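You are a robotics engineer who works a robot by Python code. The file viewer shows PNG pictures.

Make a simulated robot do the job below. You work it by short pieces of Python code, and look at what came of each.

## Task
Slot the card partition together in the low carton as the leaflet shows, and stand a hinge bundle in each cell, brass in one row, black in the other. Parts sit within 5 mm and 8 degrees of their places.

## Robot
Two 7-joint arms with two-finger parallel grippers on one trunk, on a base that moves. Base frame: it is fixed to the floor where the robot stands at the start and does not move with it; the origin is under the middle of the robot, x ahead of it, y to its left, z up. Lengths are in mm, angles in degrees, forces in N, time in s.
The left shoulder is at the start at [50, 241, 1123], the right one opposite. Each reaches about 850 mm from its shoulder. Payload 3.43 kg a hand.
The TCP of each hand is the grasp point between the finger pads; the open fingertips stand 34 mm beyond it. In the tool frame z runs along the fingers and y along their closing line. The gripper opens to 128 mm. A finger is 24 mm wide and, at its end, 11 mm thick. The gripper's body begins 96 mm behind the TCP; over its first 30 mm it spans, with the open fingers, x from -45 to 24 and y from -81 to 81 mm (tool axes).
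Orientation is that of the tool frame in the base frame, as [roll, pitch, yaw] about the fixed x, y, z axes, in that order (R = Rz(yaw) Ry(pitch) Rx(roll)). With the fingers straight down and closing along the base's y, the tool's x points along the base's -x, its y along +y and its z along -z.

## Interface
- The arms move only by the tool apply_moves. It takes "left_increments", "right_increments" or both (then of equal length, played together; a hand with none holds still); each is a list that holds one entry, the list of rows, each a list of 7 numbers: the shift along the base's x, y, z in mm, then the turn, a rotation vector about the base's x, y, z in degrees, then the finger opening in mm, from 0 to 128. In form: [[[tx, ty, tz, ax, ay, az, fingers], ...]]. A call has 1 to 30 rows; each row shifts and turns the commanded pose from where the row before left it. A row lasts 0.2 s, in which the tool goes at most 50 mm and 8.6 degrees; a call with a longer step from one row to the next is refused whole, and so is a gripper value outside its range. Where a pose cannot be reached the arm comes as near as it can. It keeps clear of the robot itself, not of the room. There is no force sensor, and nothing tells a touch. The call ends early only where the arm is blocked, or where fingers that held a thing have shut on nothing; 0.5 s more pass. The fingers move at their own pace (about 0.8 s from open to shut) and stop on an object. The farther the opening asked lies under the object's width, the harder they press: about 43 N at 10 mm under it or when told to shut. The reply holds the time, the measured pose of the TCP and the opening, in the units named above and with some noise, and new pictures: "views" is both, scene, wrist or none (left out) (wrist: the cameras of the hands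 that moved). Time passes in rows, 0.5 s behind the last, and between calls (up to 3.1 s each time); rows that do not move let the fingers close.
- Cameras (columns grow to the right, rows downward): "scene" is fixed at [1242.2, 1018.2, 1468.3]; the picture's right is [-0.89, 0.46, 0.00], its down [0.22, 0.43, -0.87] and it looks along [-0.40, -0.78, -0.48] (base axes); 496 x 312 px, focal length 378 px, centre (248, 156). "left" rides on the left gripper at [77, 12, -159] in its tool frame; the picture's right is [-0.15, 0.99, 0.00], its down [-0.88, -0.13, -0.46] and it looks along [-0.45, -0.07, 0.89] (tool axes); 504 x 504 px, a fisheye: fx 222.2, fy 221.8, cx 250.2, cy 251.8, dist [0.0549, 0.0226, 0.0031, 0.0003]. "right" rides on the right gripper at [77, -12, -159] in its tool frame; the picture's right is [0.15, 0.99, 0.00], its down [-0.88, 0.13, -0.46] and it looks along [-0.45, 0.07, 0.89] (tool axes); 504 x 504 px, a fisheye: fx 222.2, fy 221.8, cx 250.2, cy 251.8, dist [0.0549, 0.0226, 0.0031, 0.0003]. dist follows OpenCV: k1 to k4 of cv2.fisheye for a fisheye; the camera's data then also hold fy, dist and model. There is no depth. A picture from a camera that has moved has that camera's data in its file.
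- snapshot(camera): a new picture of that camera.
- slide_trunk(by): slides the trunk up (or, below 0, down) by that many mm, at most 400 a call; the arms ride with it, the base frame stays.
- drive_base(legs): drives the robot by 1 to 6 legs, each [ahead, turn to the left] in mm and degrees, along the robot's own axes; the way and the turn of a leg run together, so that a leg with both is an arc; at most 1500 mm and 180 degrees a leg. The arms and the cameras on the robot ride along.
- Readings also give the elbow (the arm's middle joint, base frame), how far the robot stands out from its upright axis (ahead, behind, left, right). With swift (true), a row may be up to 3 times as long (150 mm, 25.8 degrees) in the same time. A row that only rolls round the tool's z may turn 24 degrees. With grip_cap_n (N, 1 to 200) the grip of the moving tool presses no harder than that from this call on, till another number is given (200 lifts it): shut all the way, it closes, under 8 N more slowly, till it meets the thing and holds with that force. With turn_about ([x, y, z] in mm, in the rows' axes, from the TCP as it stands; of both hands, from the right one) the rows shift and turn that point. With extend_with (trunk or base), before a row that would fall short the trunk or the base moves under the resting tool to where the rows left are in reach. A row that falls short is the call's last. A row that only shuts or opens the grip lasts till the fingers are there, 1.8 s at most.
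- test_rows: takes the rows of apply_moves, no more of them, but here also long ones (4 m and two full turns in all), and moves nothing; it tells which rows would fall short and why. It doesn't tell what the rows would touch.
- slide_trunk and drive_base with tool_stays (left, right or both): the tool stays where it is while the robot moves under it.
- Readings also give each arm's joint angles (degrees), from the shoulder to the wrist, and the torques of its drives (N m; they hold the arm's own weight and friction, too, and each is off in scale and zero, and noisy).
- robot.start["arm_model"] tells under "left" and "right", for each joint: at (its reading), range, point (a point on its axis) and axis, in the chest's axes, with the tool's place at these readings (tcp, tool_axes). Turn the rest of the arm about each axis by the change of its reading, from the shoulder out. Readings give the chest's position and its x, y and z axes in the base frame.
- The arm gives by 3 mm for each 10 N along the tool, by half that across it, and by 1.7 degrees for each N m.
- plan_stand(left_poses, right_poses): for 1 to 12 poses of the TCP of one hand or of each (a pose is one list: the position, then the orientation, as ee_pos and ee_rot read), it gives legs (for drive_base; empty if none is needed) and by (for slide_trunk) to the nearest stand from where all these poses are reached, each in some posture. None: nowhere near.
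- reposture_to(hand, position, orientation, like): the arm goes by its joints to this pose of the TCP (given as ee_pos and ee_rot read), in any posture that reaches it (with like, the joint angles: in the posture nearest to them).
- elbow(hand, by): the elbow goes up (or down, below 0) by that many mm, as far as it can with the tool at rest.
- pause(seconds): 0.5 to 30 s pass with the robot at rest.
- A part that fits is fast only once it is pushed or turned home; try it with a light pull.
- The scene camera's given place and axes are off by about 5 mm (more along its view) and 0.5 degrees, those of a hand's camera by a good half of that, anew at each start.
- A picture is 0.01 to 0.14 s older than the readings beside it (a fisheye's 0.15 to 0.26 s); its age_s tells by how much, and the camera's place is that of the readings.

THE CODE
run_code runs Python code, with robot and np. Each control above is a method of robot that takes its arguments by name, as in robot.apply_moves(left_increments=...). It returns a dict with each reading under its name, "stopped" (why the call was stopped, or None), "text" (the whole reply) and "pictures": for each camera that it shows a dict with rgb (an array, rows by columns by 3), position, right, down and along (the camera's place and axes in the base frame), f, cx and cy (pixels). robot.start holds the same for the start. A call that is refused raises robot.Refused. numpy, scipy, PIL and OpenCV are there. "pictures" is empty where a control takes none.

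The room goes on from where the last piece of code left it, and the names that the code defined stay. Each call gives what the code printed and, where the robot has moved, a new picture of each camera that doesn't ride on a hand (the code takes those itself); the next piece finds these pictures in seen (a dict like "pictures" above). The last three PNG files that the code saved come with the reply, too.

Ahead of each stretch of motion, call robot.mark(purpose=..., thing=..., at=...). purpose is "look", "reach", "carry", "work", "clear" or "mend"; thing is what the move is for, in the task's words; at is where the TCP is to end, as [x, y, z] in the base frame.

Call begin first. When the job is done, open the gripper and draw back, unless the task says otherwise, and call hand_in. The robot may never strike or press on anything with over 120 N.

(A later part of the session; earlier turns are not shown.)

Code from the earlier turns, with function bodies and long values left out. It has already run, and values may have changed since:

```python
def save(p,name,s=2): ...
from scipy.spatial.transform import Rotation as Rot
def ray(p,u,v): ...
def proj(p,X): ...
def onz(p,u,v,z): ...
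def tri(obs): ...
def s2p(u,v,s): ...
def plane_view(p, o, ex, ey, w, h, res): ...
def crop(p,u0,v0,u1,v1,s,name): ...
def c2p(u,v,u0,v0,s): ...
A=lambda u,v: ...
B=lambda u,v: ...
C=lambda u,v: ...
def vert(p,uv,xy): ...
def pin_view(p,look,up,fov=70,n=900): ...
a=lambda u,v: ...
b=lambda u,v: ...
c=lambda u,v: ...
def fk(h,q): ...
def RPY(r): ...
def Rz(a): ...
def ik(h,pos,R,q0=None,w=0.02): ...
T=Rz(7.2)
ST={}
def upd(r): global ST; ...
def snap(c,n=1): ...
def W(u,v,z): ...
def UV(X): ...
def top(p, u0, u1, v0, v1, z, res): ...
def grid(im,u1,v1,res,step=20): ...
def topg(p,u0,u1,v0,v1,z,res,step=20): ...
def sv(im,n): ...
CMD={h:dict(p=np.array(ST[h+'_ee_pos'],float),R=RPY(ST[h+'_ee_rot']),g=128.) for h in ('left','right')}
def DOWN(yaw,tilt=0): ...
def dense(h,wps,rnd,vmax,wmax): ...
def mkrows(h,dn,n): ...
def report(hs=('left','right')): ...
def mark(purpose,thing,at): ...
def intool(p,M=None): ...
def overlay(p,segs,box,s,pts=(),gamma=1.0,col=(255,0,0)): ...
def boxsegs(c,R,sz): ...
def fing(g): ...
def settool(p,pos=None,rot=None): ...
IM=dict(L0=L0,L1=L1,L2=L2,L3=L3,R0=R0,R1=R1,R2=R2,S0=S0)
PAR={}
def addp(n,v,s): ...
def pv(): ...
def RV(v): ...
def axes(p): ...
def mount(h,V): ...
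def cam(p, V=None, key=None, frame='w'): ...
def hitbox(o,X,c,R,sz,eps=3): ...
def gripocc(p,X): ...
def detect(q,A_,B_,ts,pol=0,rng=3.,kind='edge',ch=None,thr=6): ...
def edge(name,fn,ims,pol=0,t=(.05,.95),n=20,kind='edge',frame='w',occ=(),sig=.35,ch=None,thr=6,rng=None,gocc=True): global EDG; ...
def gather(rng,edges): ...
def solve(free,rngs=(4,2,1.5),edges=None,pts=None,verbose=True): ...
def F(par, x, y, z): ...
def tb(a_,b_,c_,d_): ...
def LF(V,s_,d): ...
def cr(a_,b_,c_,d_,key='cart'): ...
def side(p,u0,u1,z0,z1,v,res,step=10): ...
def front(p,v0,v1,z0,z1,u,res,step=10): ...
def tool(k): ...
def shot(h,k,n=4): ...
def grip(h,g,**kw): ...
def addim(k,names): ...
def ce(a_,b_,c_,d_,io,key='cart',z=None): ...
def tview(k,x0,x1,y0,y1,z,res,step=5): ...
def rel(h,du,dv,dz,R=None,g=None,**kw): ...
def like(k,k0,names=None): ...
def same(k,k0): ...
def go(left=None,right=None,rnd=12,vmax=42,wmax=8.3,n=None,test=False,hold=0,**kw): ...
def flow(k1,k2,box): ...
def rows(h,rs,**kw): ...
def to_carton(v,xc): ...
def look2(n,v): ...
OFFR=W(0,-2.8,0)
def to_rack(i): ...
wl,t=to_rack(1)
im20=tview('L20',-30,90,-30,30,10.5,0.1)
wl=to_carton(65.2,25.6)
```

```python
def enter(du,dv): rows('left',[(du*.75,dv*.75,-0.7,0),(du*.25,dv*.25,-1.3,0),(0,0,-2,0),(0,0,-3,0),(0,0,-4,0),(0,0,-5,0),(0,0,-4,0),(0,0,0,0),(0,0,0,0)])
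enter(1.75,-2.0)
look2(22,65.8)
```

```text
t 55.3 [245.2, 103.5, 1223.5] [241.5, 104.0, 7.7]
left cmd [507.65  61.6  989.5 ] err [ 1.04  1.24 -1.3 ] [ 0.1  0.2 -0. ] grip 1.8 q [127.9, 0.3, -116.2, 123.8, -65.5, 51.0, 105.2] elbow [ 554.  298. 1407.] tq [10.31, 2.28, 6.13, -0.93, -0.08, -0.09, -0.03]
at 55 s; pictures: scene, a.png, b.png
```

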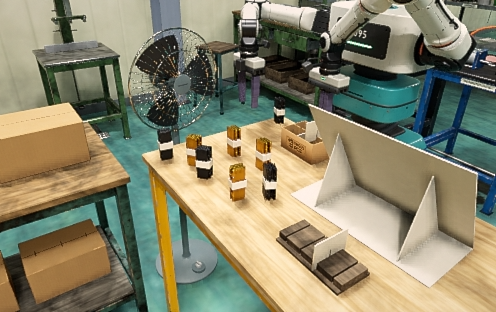

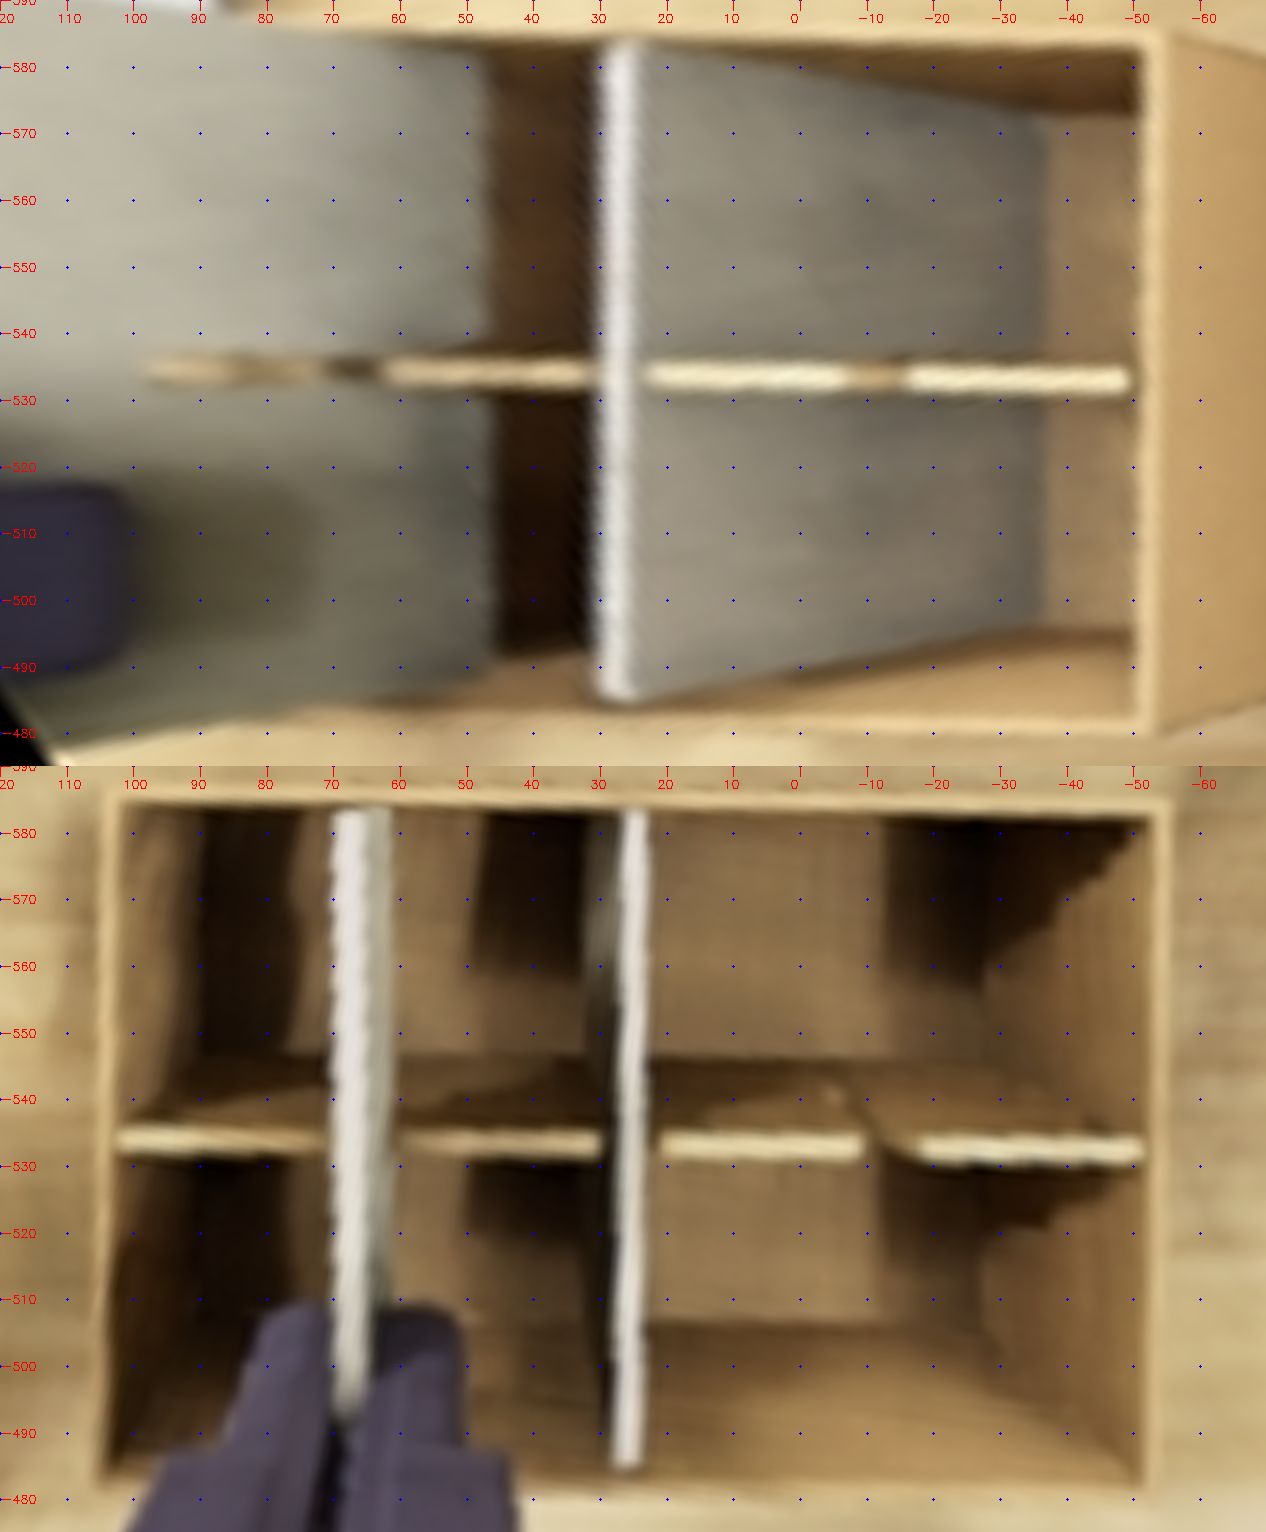

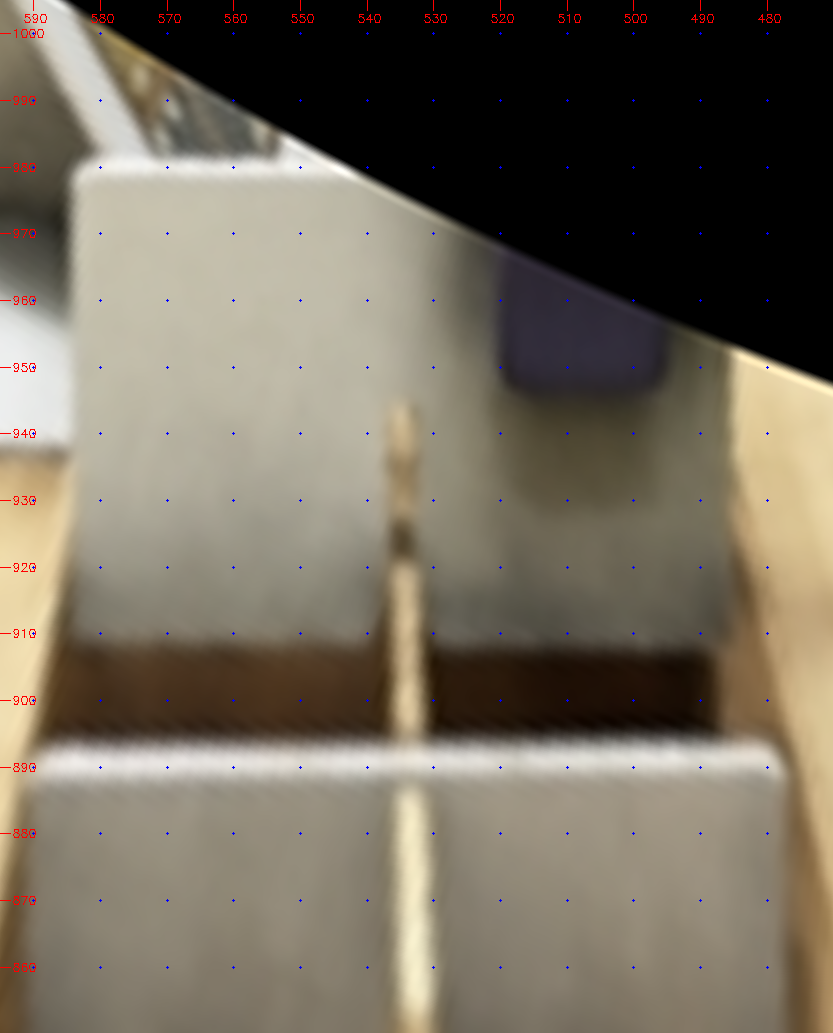

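```python
c0=CMD['left']['p']
go(left=[(c0+W(-0.3,1.0,-6),DOWN(-0.4)),(c0+W(-0.3,0.8,-59),DOWN(-0.4))],rnd=2,n=10,hold=2)
look2(23,65.8)
```

```text
t 57.7 rows 12 chest [245.3, 103.5, 1223.5]
left cmd [507.35  62.4  930.5 ] err [0.27 2.39 0.5 ] [ 0.2  0.2 -0.1] grip 1.8 q [123.1, -5.8, -123.7, 123.0, -74.7, 43.6, 110.9] elbow [ 568.  266. 1381.] tq [9.15, 2.25, 5.26, -0.68, 0.0, -0.22, -0.1]
at 58 s; pictures: scene, a.png, b.png
```

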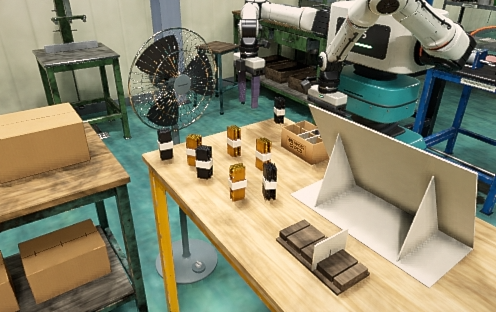

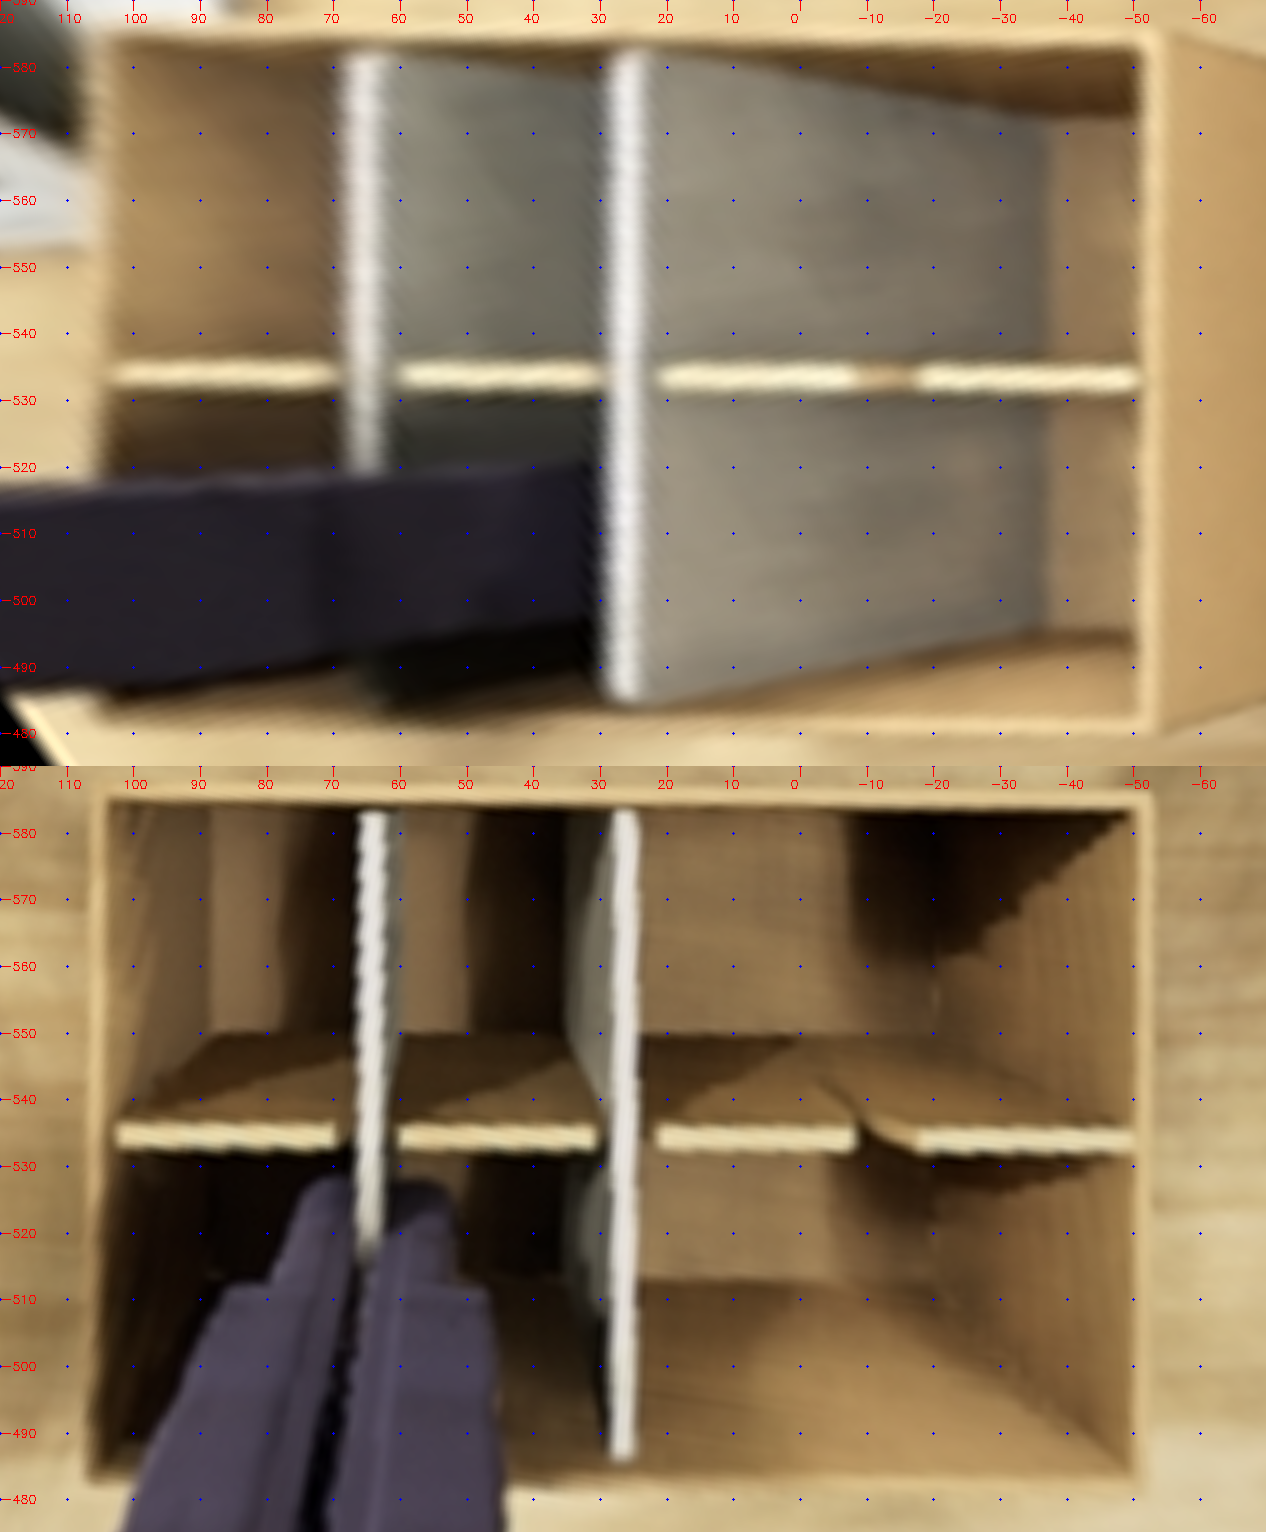

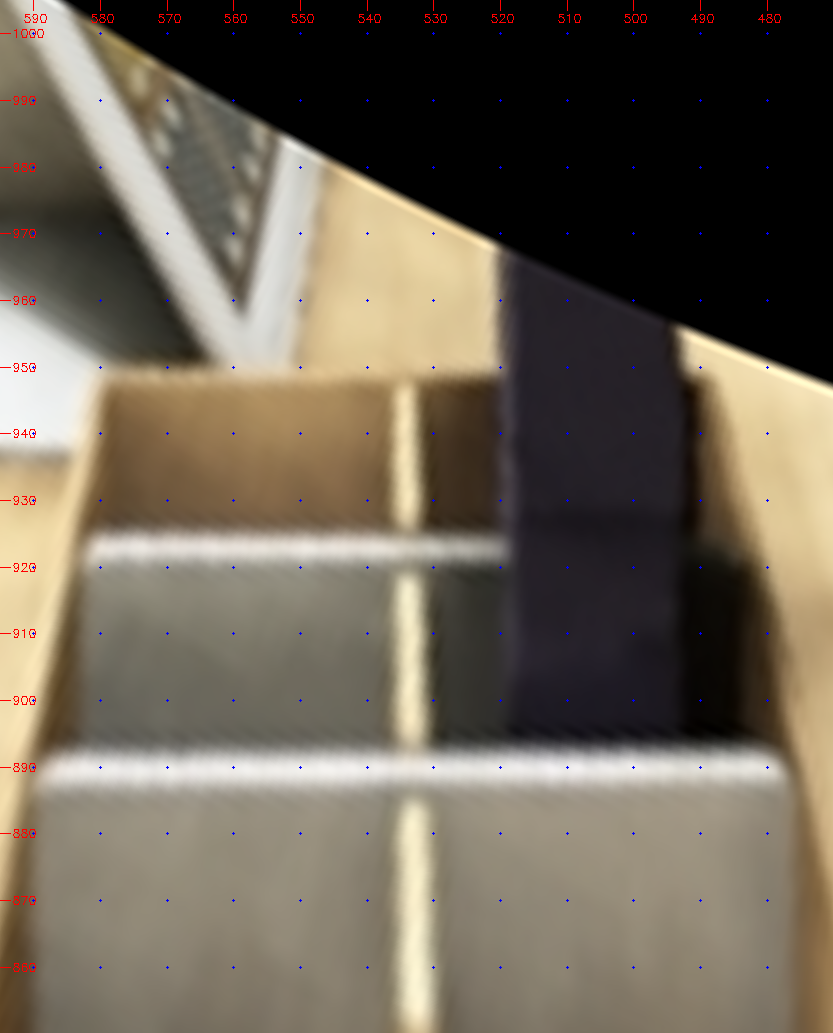

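```python
mark('clear','cross strip',W(507,65,1012))
grip('left',22)
OFFR=W(0.8,0.3,0)
wl,t=to_rack(2); wl=[(w[0],w[1],22) for w in wl]
mark('reach','cross strip',t+OFFR)
go(left=wl,rnd=14,hold=1)
shot('left','L24'); shot('right','R24')
sv(topg(cam('R24'),475,590,-70,120,922,0.15,10),'a.png')
sv(tview('L24',-30,90,-30,30,10.5,0.1),'b.png')
```

```text
t 58.5
left cmd [507.35  62.4  930.5 ] err [0.48 0.04 0.  ] [ 0.2  0.2 -0.1] grip 21.6 q [122.9, -5.9, -123.9, 122.9, -74.9, 43.4, 111.0] elbow [ 568.  265. 1381.] tq [10.73, 2.14, 5.64, -0.47, -0.04, -0.02, -0.02]
t 63.1 rows 21 chest [245.7, 103.5, 1222.6]
left cmd [829.42 446.96 936.5 ] err [-0.92  3.55 -0.5 ] [-0.   0.1 -0.1] grip 21.6 q [100.6, 41.3, -122.2, 61.8, -70.2, 72.2, 14.7] elbow [ 547.  506. 1255.] tq [16.77, -0.85, 7.35, -0.6, 0.04, -0.09, -0.05]
at 63 s; pictures: scene, a.png, b.png
```

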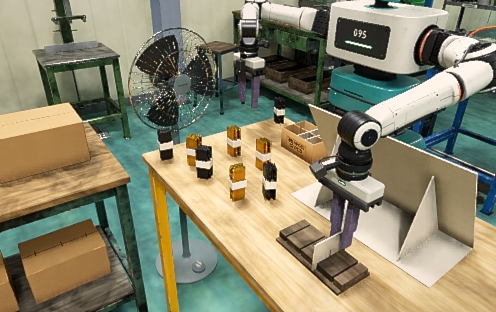

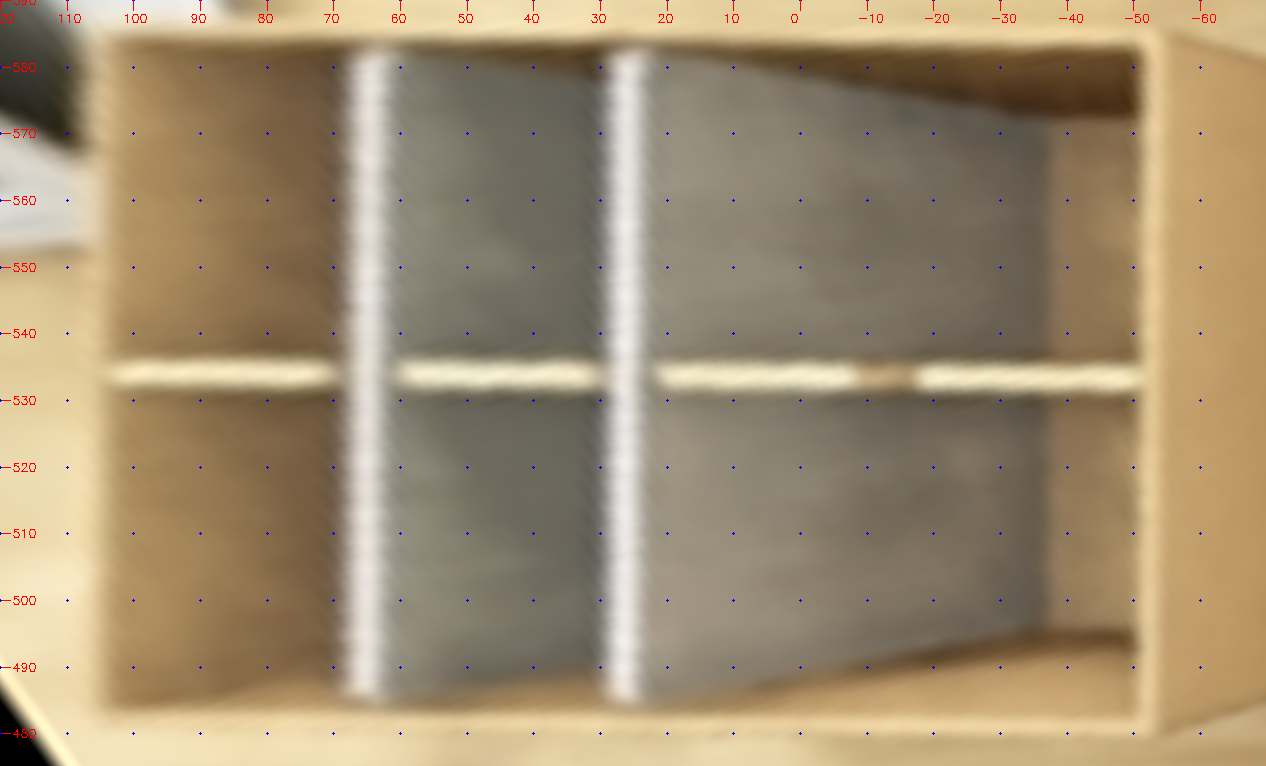

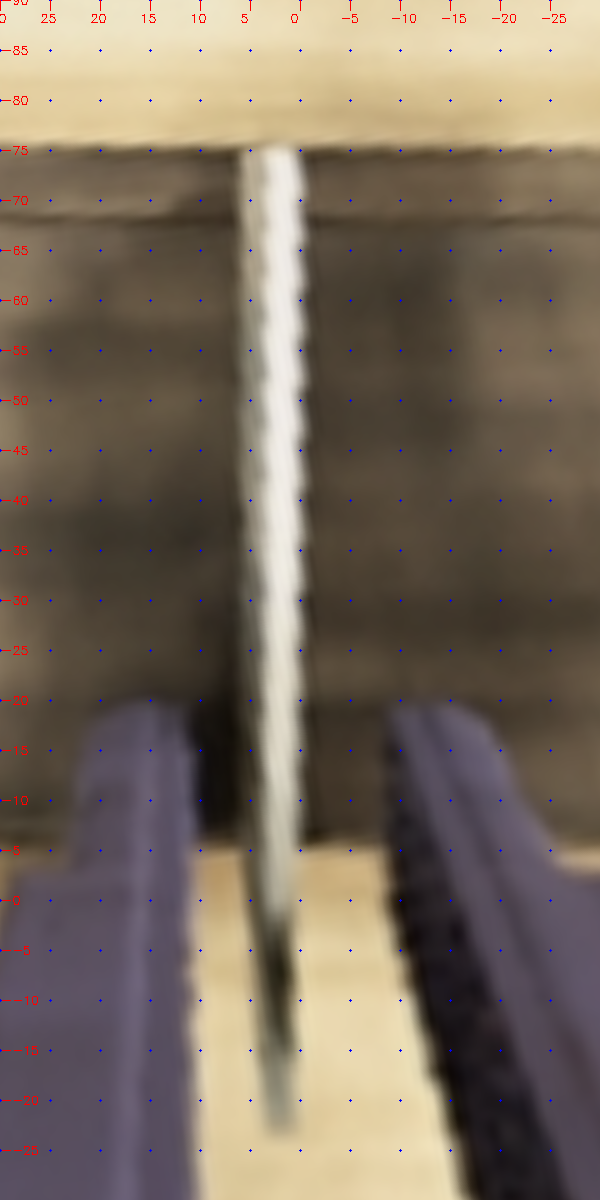

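```python
rows('left',[(0.2,-1.6,0,14),(0,0,0,0)])
assert 1<ST['left_gripper_width']<3.5
c0=CMD['left']['p']; t=W(506.7,-15,1009.5)
wl=[(c0+[0,0,118],None,0),(W(815,200,1082),None),(W(715,50,1082),None),(W(570,-10,1058),DOWN(-0.3)),(t+W(6,0,14),DOWN(-0.3)),(t,DOWN(-0.3))]
def mkrows(h,dn,n):
    D,Rat,cost=dn
    w=np.minimum(1,np.minimum(np.arange(1,n+1)/2.0,(np.arange(n,0,-1)/3.3)**1.5)); s=np.r_[0,np.cumsum(w)]/w.sum()*cost[-1]
    Q=np.array([np.interp(s,cost,D[:,k]) for k in range(5)]).T
    rs=[]; poses=[]
    for i in range(1,n+1):
        r=np.degrees(Rot.from_matrix(Rat(Q[i,3])@Rat(Q[i-1,3]).T).as_rotvec())
        rs.append([float(x) for x in (*(Q[i,:3]-Q[i-1,:3]),*r,np.clip(Q[i,4],0,128))]); poses.append((Q[i,:3],Rat(Q[i,3]),float(np.clip(Q[i,4],0,128))))
    return rs,poses
_go=go
def go(left=None,right=None,rnd=12,vmax=44,wmax=8.4,n=None,**kw):
    n=n or int(np.ceil(max(dense(h,w,rnd,vmax,wmax)[2][-1] for h,w in (('left',left),('right',right)) if w is not None)+2.0))
    return _go(left=left,right=right,rnd=rnd,vmax=vmax,wmax=wmax,n=n,**kw)
go(left=wl,rnd=16,test=True)
mark('carry','cross strip',W(507.5,-13,933))
go(left=wl,rnd=16,hold=2)
look2(25,-13.1)
print(UV(IM['L25']['tp']),UV(IM['L21']['tp']),UV(IM['L22']['tp']))
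```

```text
t 63.7 [245.7, 103.6, 1222.6] [241.5, 104.0, 7.7]
left cmd [829.62 445.36 936.5 ] err [-0.07  3.1  -0.9 ] [-0.   0.  -0.1] grip 1.7 q [100.5, 40.9, -122.2, 61.6, -70.2, 72.3, 14.8] elbow [ 547.  505. 1258.] tq [16.13, -0.9, 7.52, -0.73, 0.09, 0.01, -0.06]
20 rows: every row is in reach
t 68.2 rows 22 chest [245.7, 103.6, 1222.4]
left cmd [ 506.7  -15.  1009.5] err [0.34 0.94 0.  ] [-0.   0.   0.3] grip 1.8 q [124.8, -9.5, -108.0, 109.5, -61.1, 59.2, 104.9] elbow [ 558.  242. 1390.] tq [9.46, 3.13, 7.31, -1.76, 0.17, 0.04, -0.07]
[ 507.03  -14.02 1009.22] [ 504.45   65.74 1007.75] [508.52  62.99 988.33]
at 68 s; pictures: scene, a.png, b.png
```

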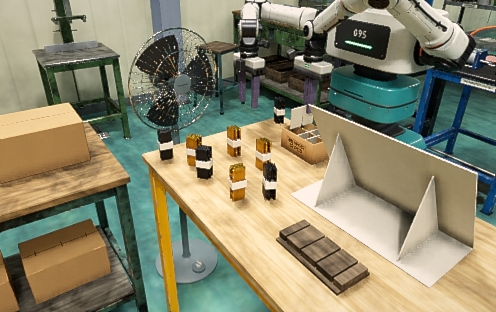

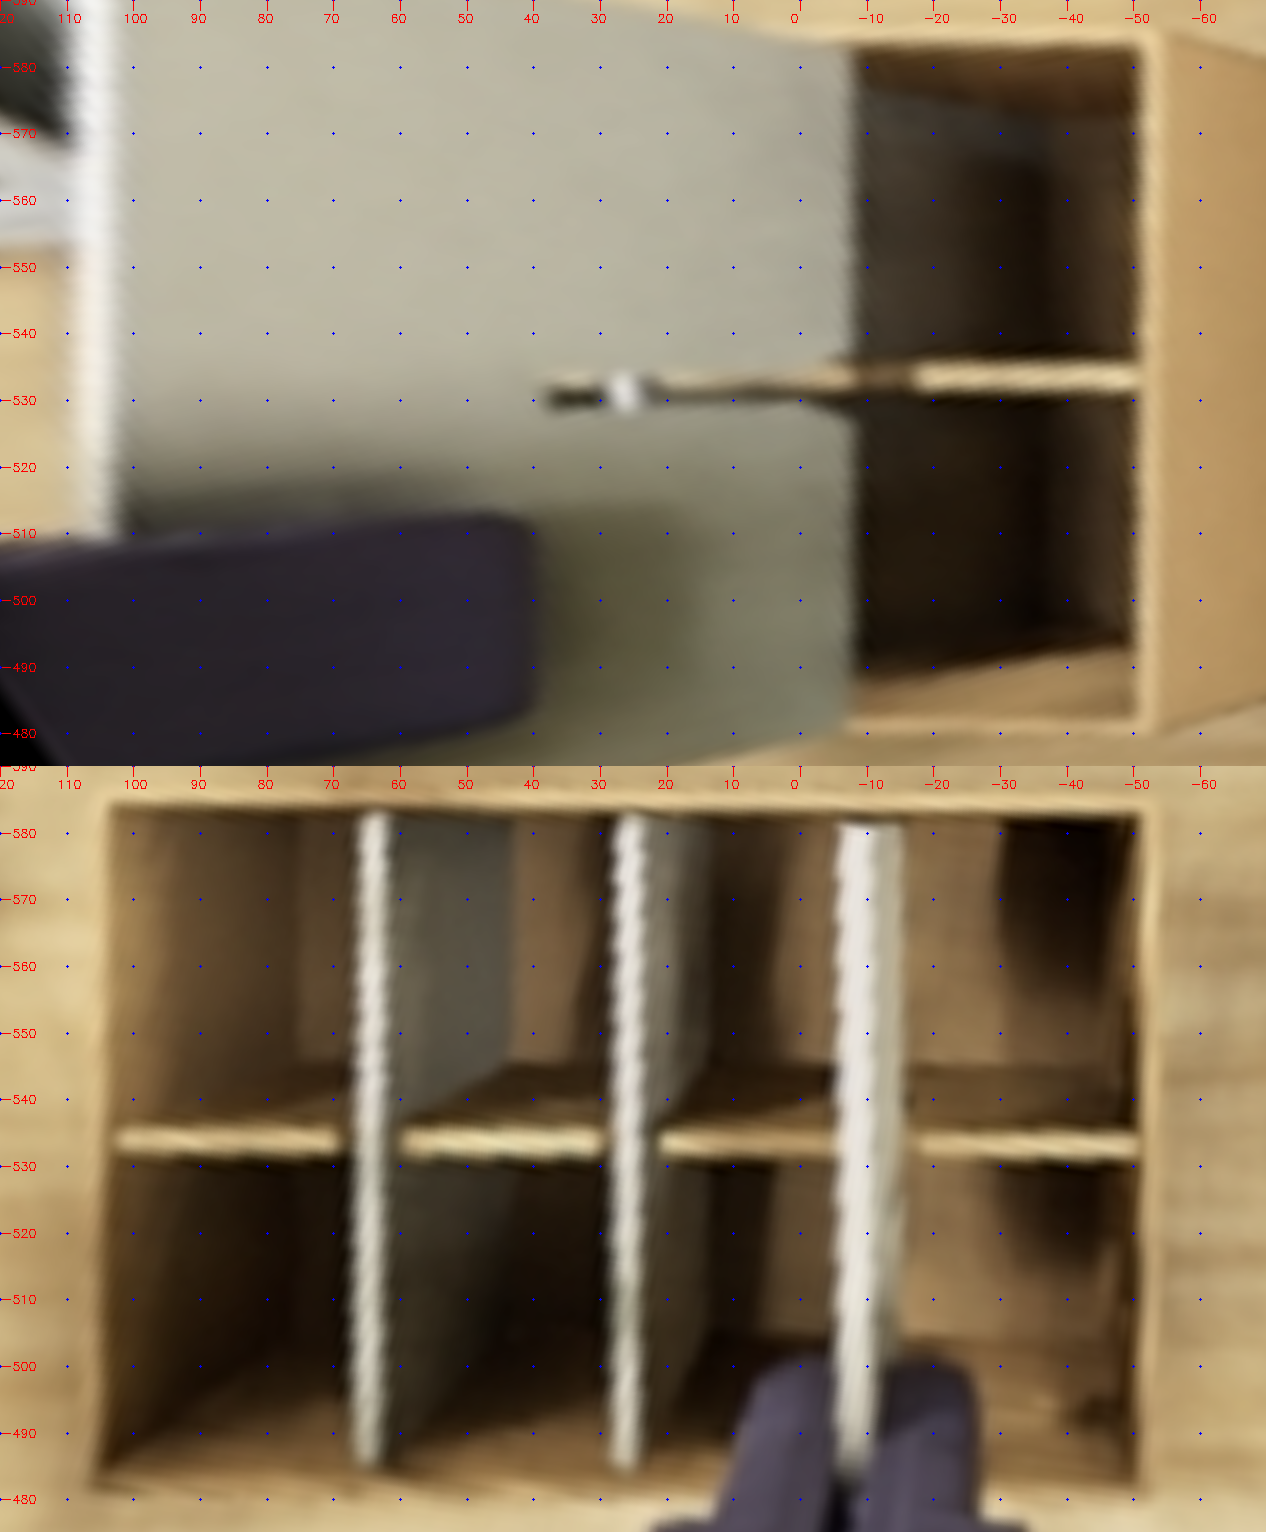

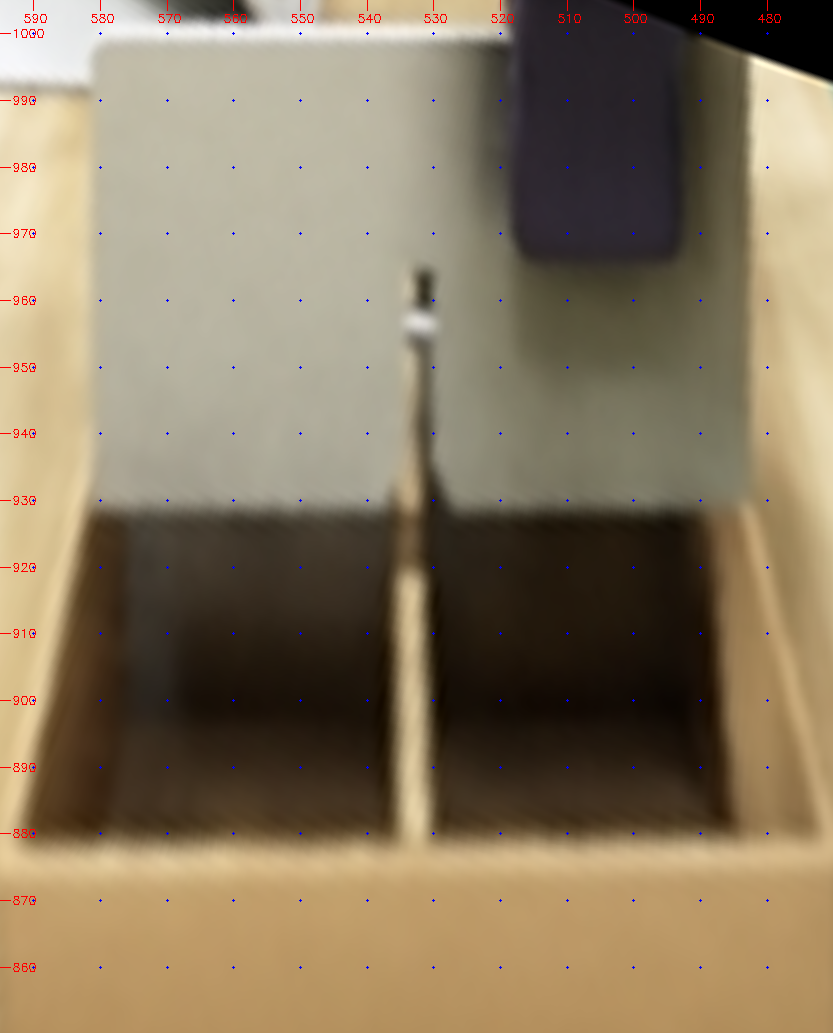

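```python
enter(0.9,0.3)
look2(26,-13.1)
```

```text
t 70.1 [245.7, 103.6, 1222.4] [241.5, 104.0, 7.7]
left cmd [507.6 -14.7 989.5] err [ 0.38  2.54 -1.6 ] [-0.   0.   0.3] grip 1.8 q [123.3, -10.8, -110.5, 109.8, -63.2, 56.7, 105.9] elbow [ 561.  237. 1384.] tq [9.6, 3.17, 6.96, -1.12, -0.05, -0.05, -0.03]
at 70 s; pictures: scene, a.png, b.png
```

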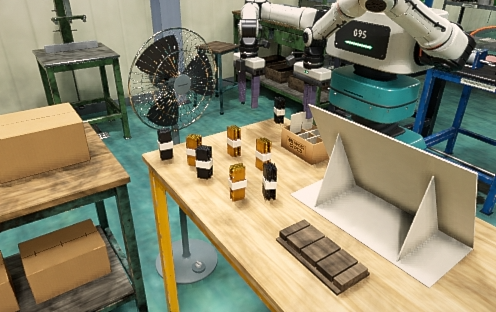

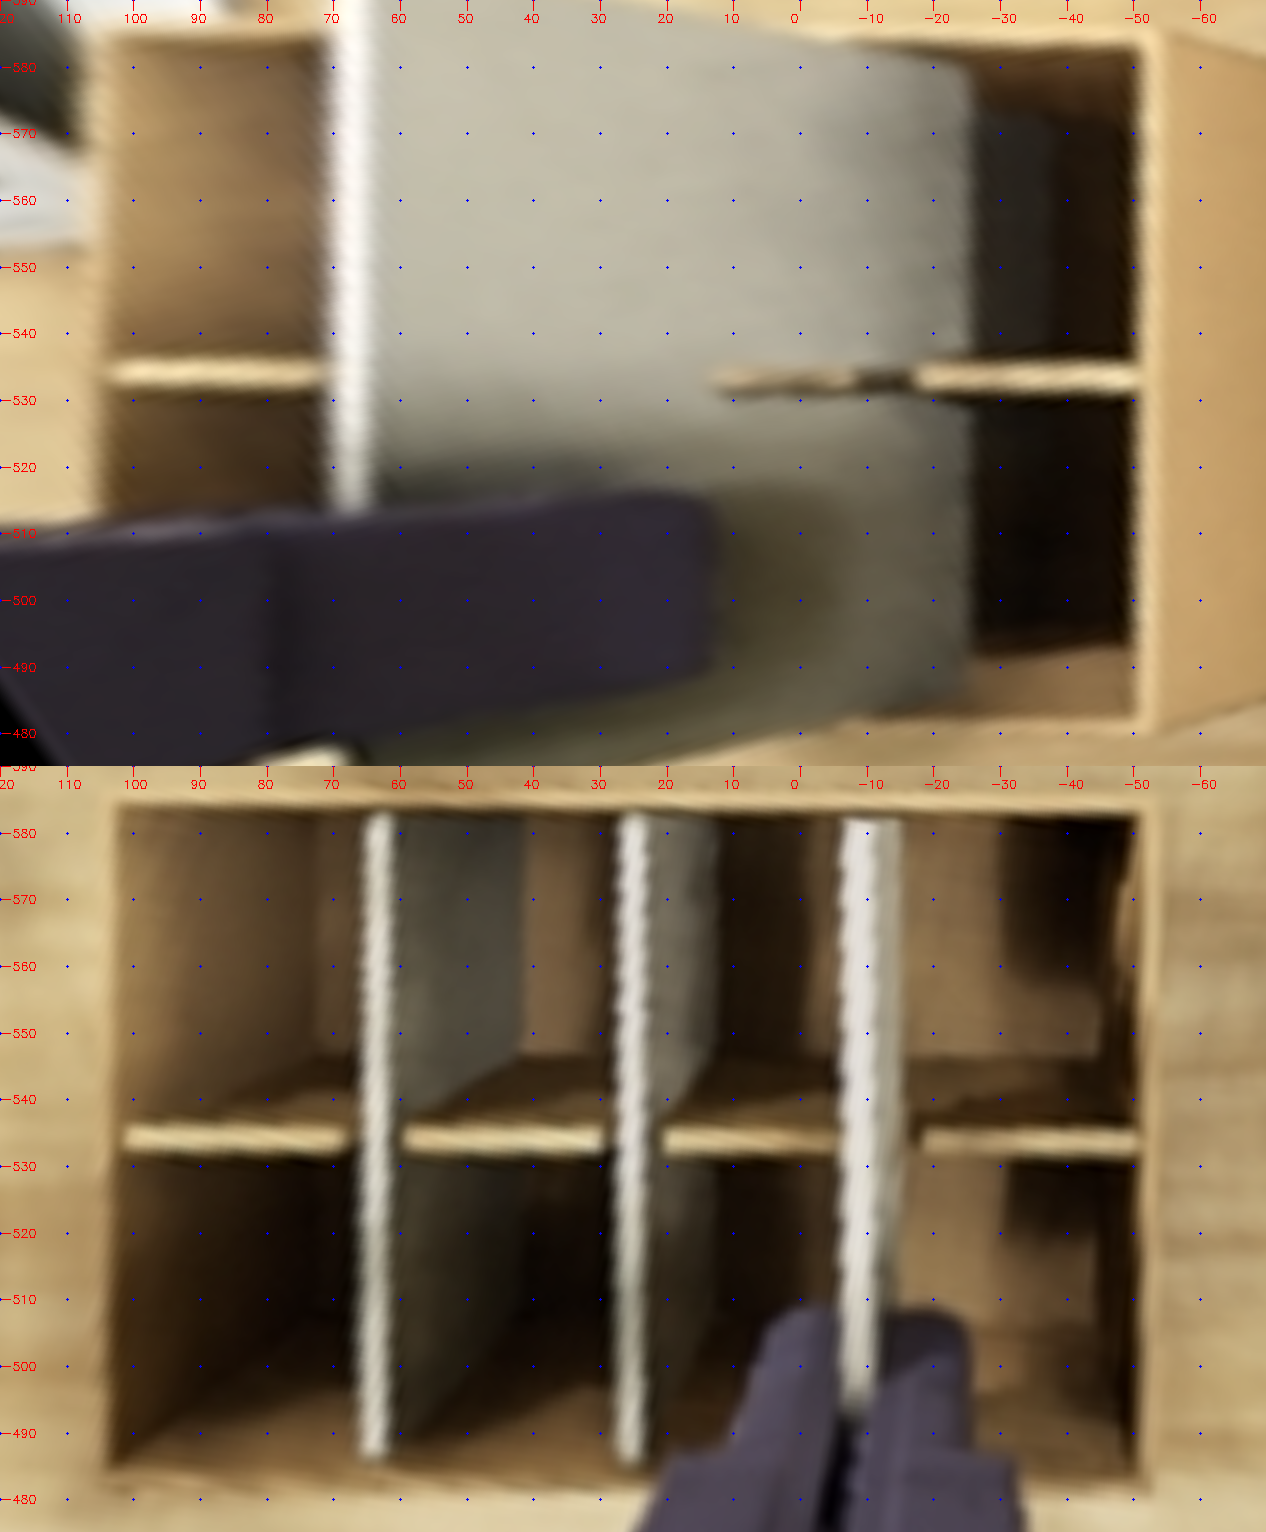

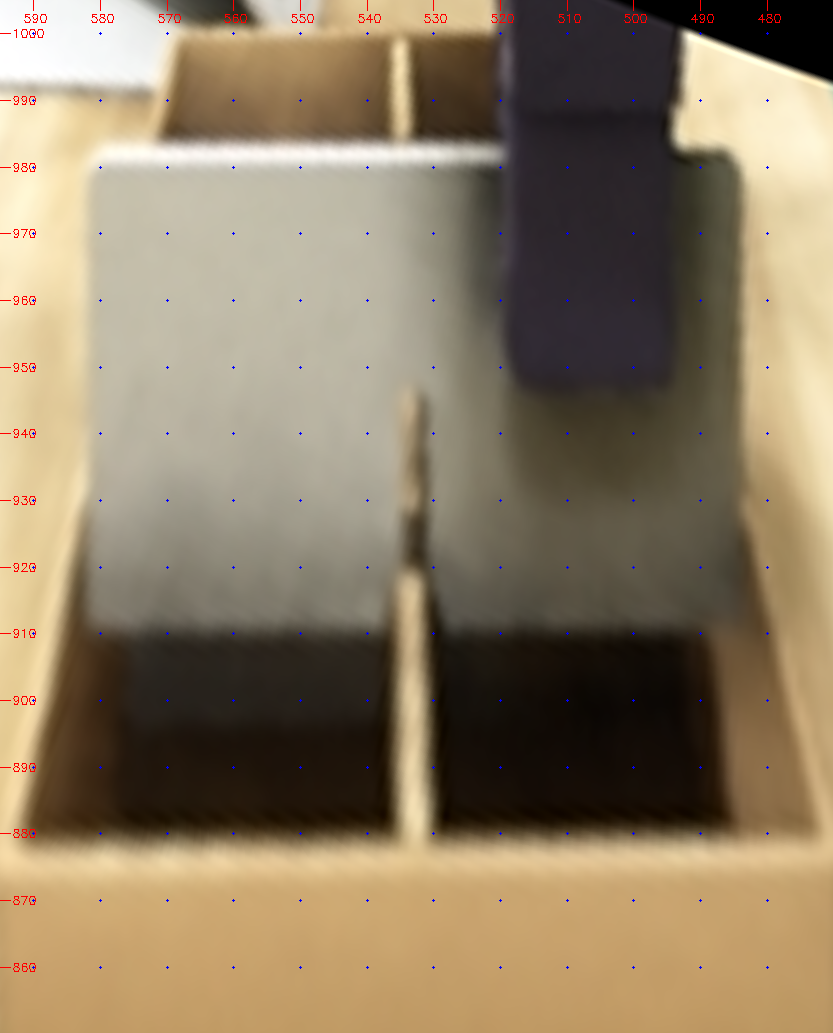

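```python
c0=CMD['left']['p']
go(left=[(c0+W(0.3,-0.4,-6),None),(c0+W(0.3,-0.8,-59),None)],rnd=2,n=10,hold=1)
look2(27,-13.1)
```

```text
t 72.4 rows 11 chest [245.6, 103.7, 1222.8]
left cmd [507.9 -15.5 930.5] err [-1.29  0.49  1.1 ] [-0.   0.   0.3] grip 1.8 q [116.2, -14.8, -116.4, 108.4, -71.8, 52.5, 110.4] elbow [ 573.  218. 1341.] tq [9.25, 2.54, 6.52, -0.65, 0.17, -0.06, -0.13]
at 72 s; pictures: scene, a.png, b.png
```

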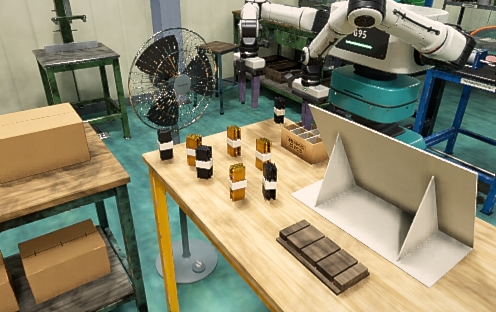

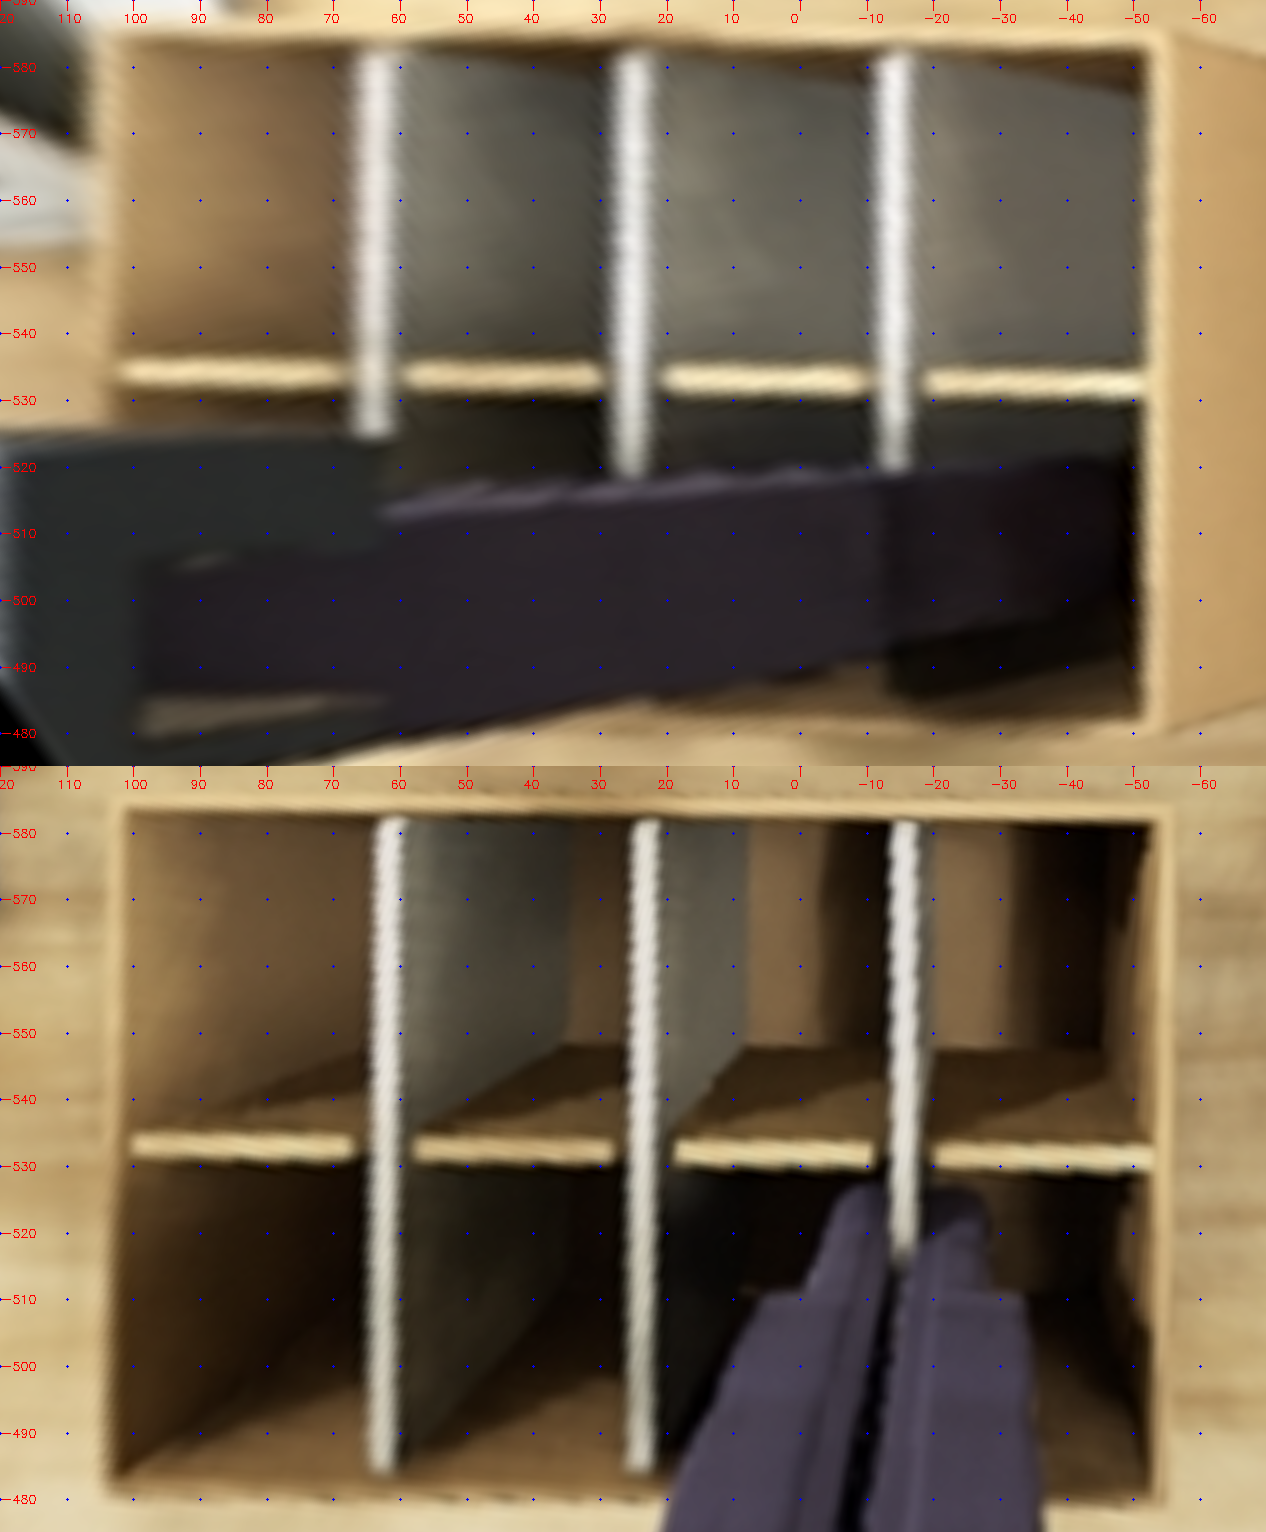

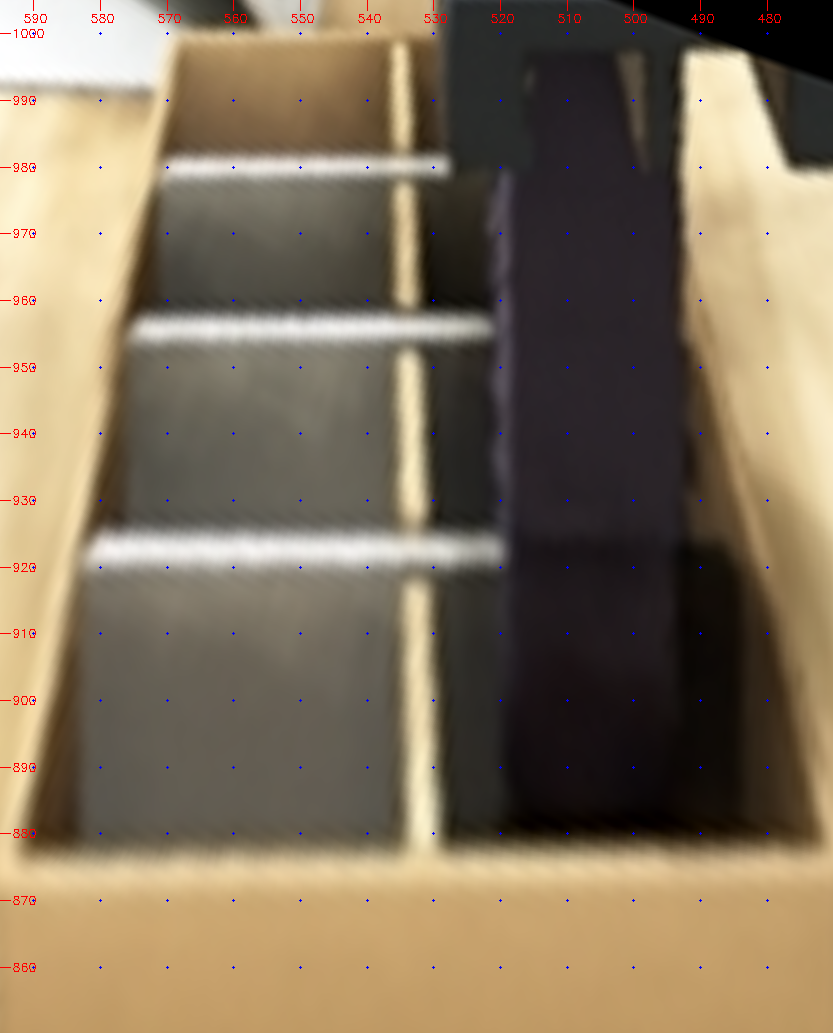

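```python
init=dict(k1=(950,-206,-10),b1=(893,-113,-35),k2=(901,-26,-30),b2=(752,-95,92),b3=(725,33,95),b4=(884,124,10),k3=(808,170,55),k4=(463,-222,69.6))
for k,v in init.items(): addp(k,v,[15,15,25])
addp('bd',[21,15,102,22,16,38,64,17],[1,1,4,1,1,4,4,2])
def BF(V,k,x,y,z): return F([V[k][0],V[k][1],V['table'][2],V[k][2]],x,y,z)
def bsegs(k,V=None):
    V=V or pv(); d=V['bd']; R=T@Rz(V[k][2])
    return boxsegs(BF(V,k,0,0,d[2]/2),R,[2*d[0],2*d[1],d[2]])
def bview(k,im,n=300,segs=True):
    q=cam(im); V=pv(); c=BF(V,k,0,0,51); dist=np.linalg.norm(c-q['position'])
    pvw=pin_view(q,c-q['position'],[0,0,1],np.degrees(2*np.arctan(70/dist)),n)
    return overlay(pvw,bsegs(k) if segs else [],(0,0,n,n),1,gamma=.7)
views=dict(k1='S0 R2 R1 L1',b1='S0 R2 L5 L13',k2='S0 R2 L5 L13',b2='S0 R2 L5 L1',b3='S0 R2 L5 L15',b4='S0 R2 L5 L13',k3='S0 R2 L3 L13',k4='S0 R2 R13 L15')
def bsheet(ks,name): sv(np.vstack([np.hstack([bview(k,i,360) for i in views[k].split()]) for k in ks]),name)
bsheet(['b1','b2','b3','b4'],'a.png'); bsheet(['k1','k2','k3','k4'],'b.png')
```

```text
at 72 s; pictures: a.png, b.png
```

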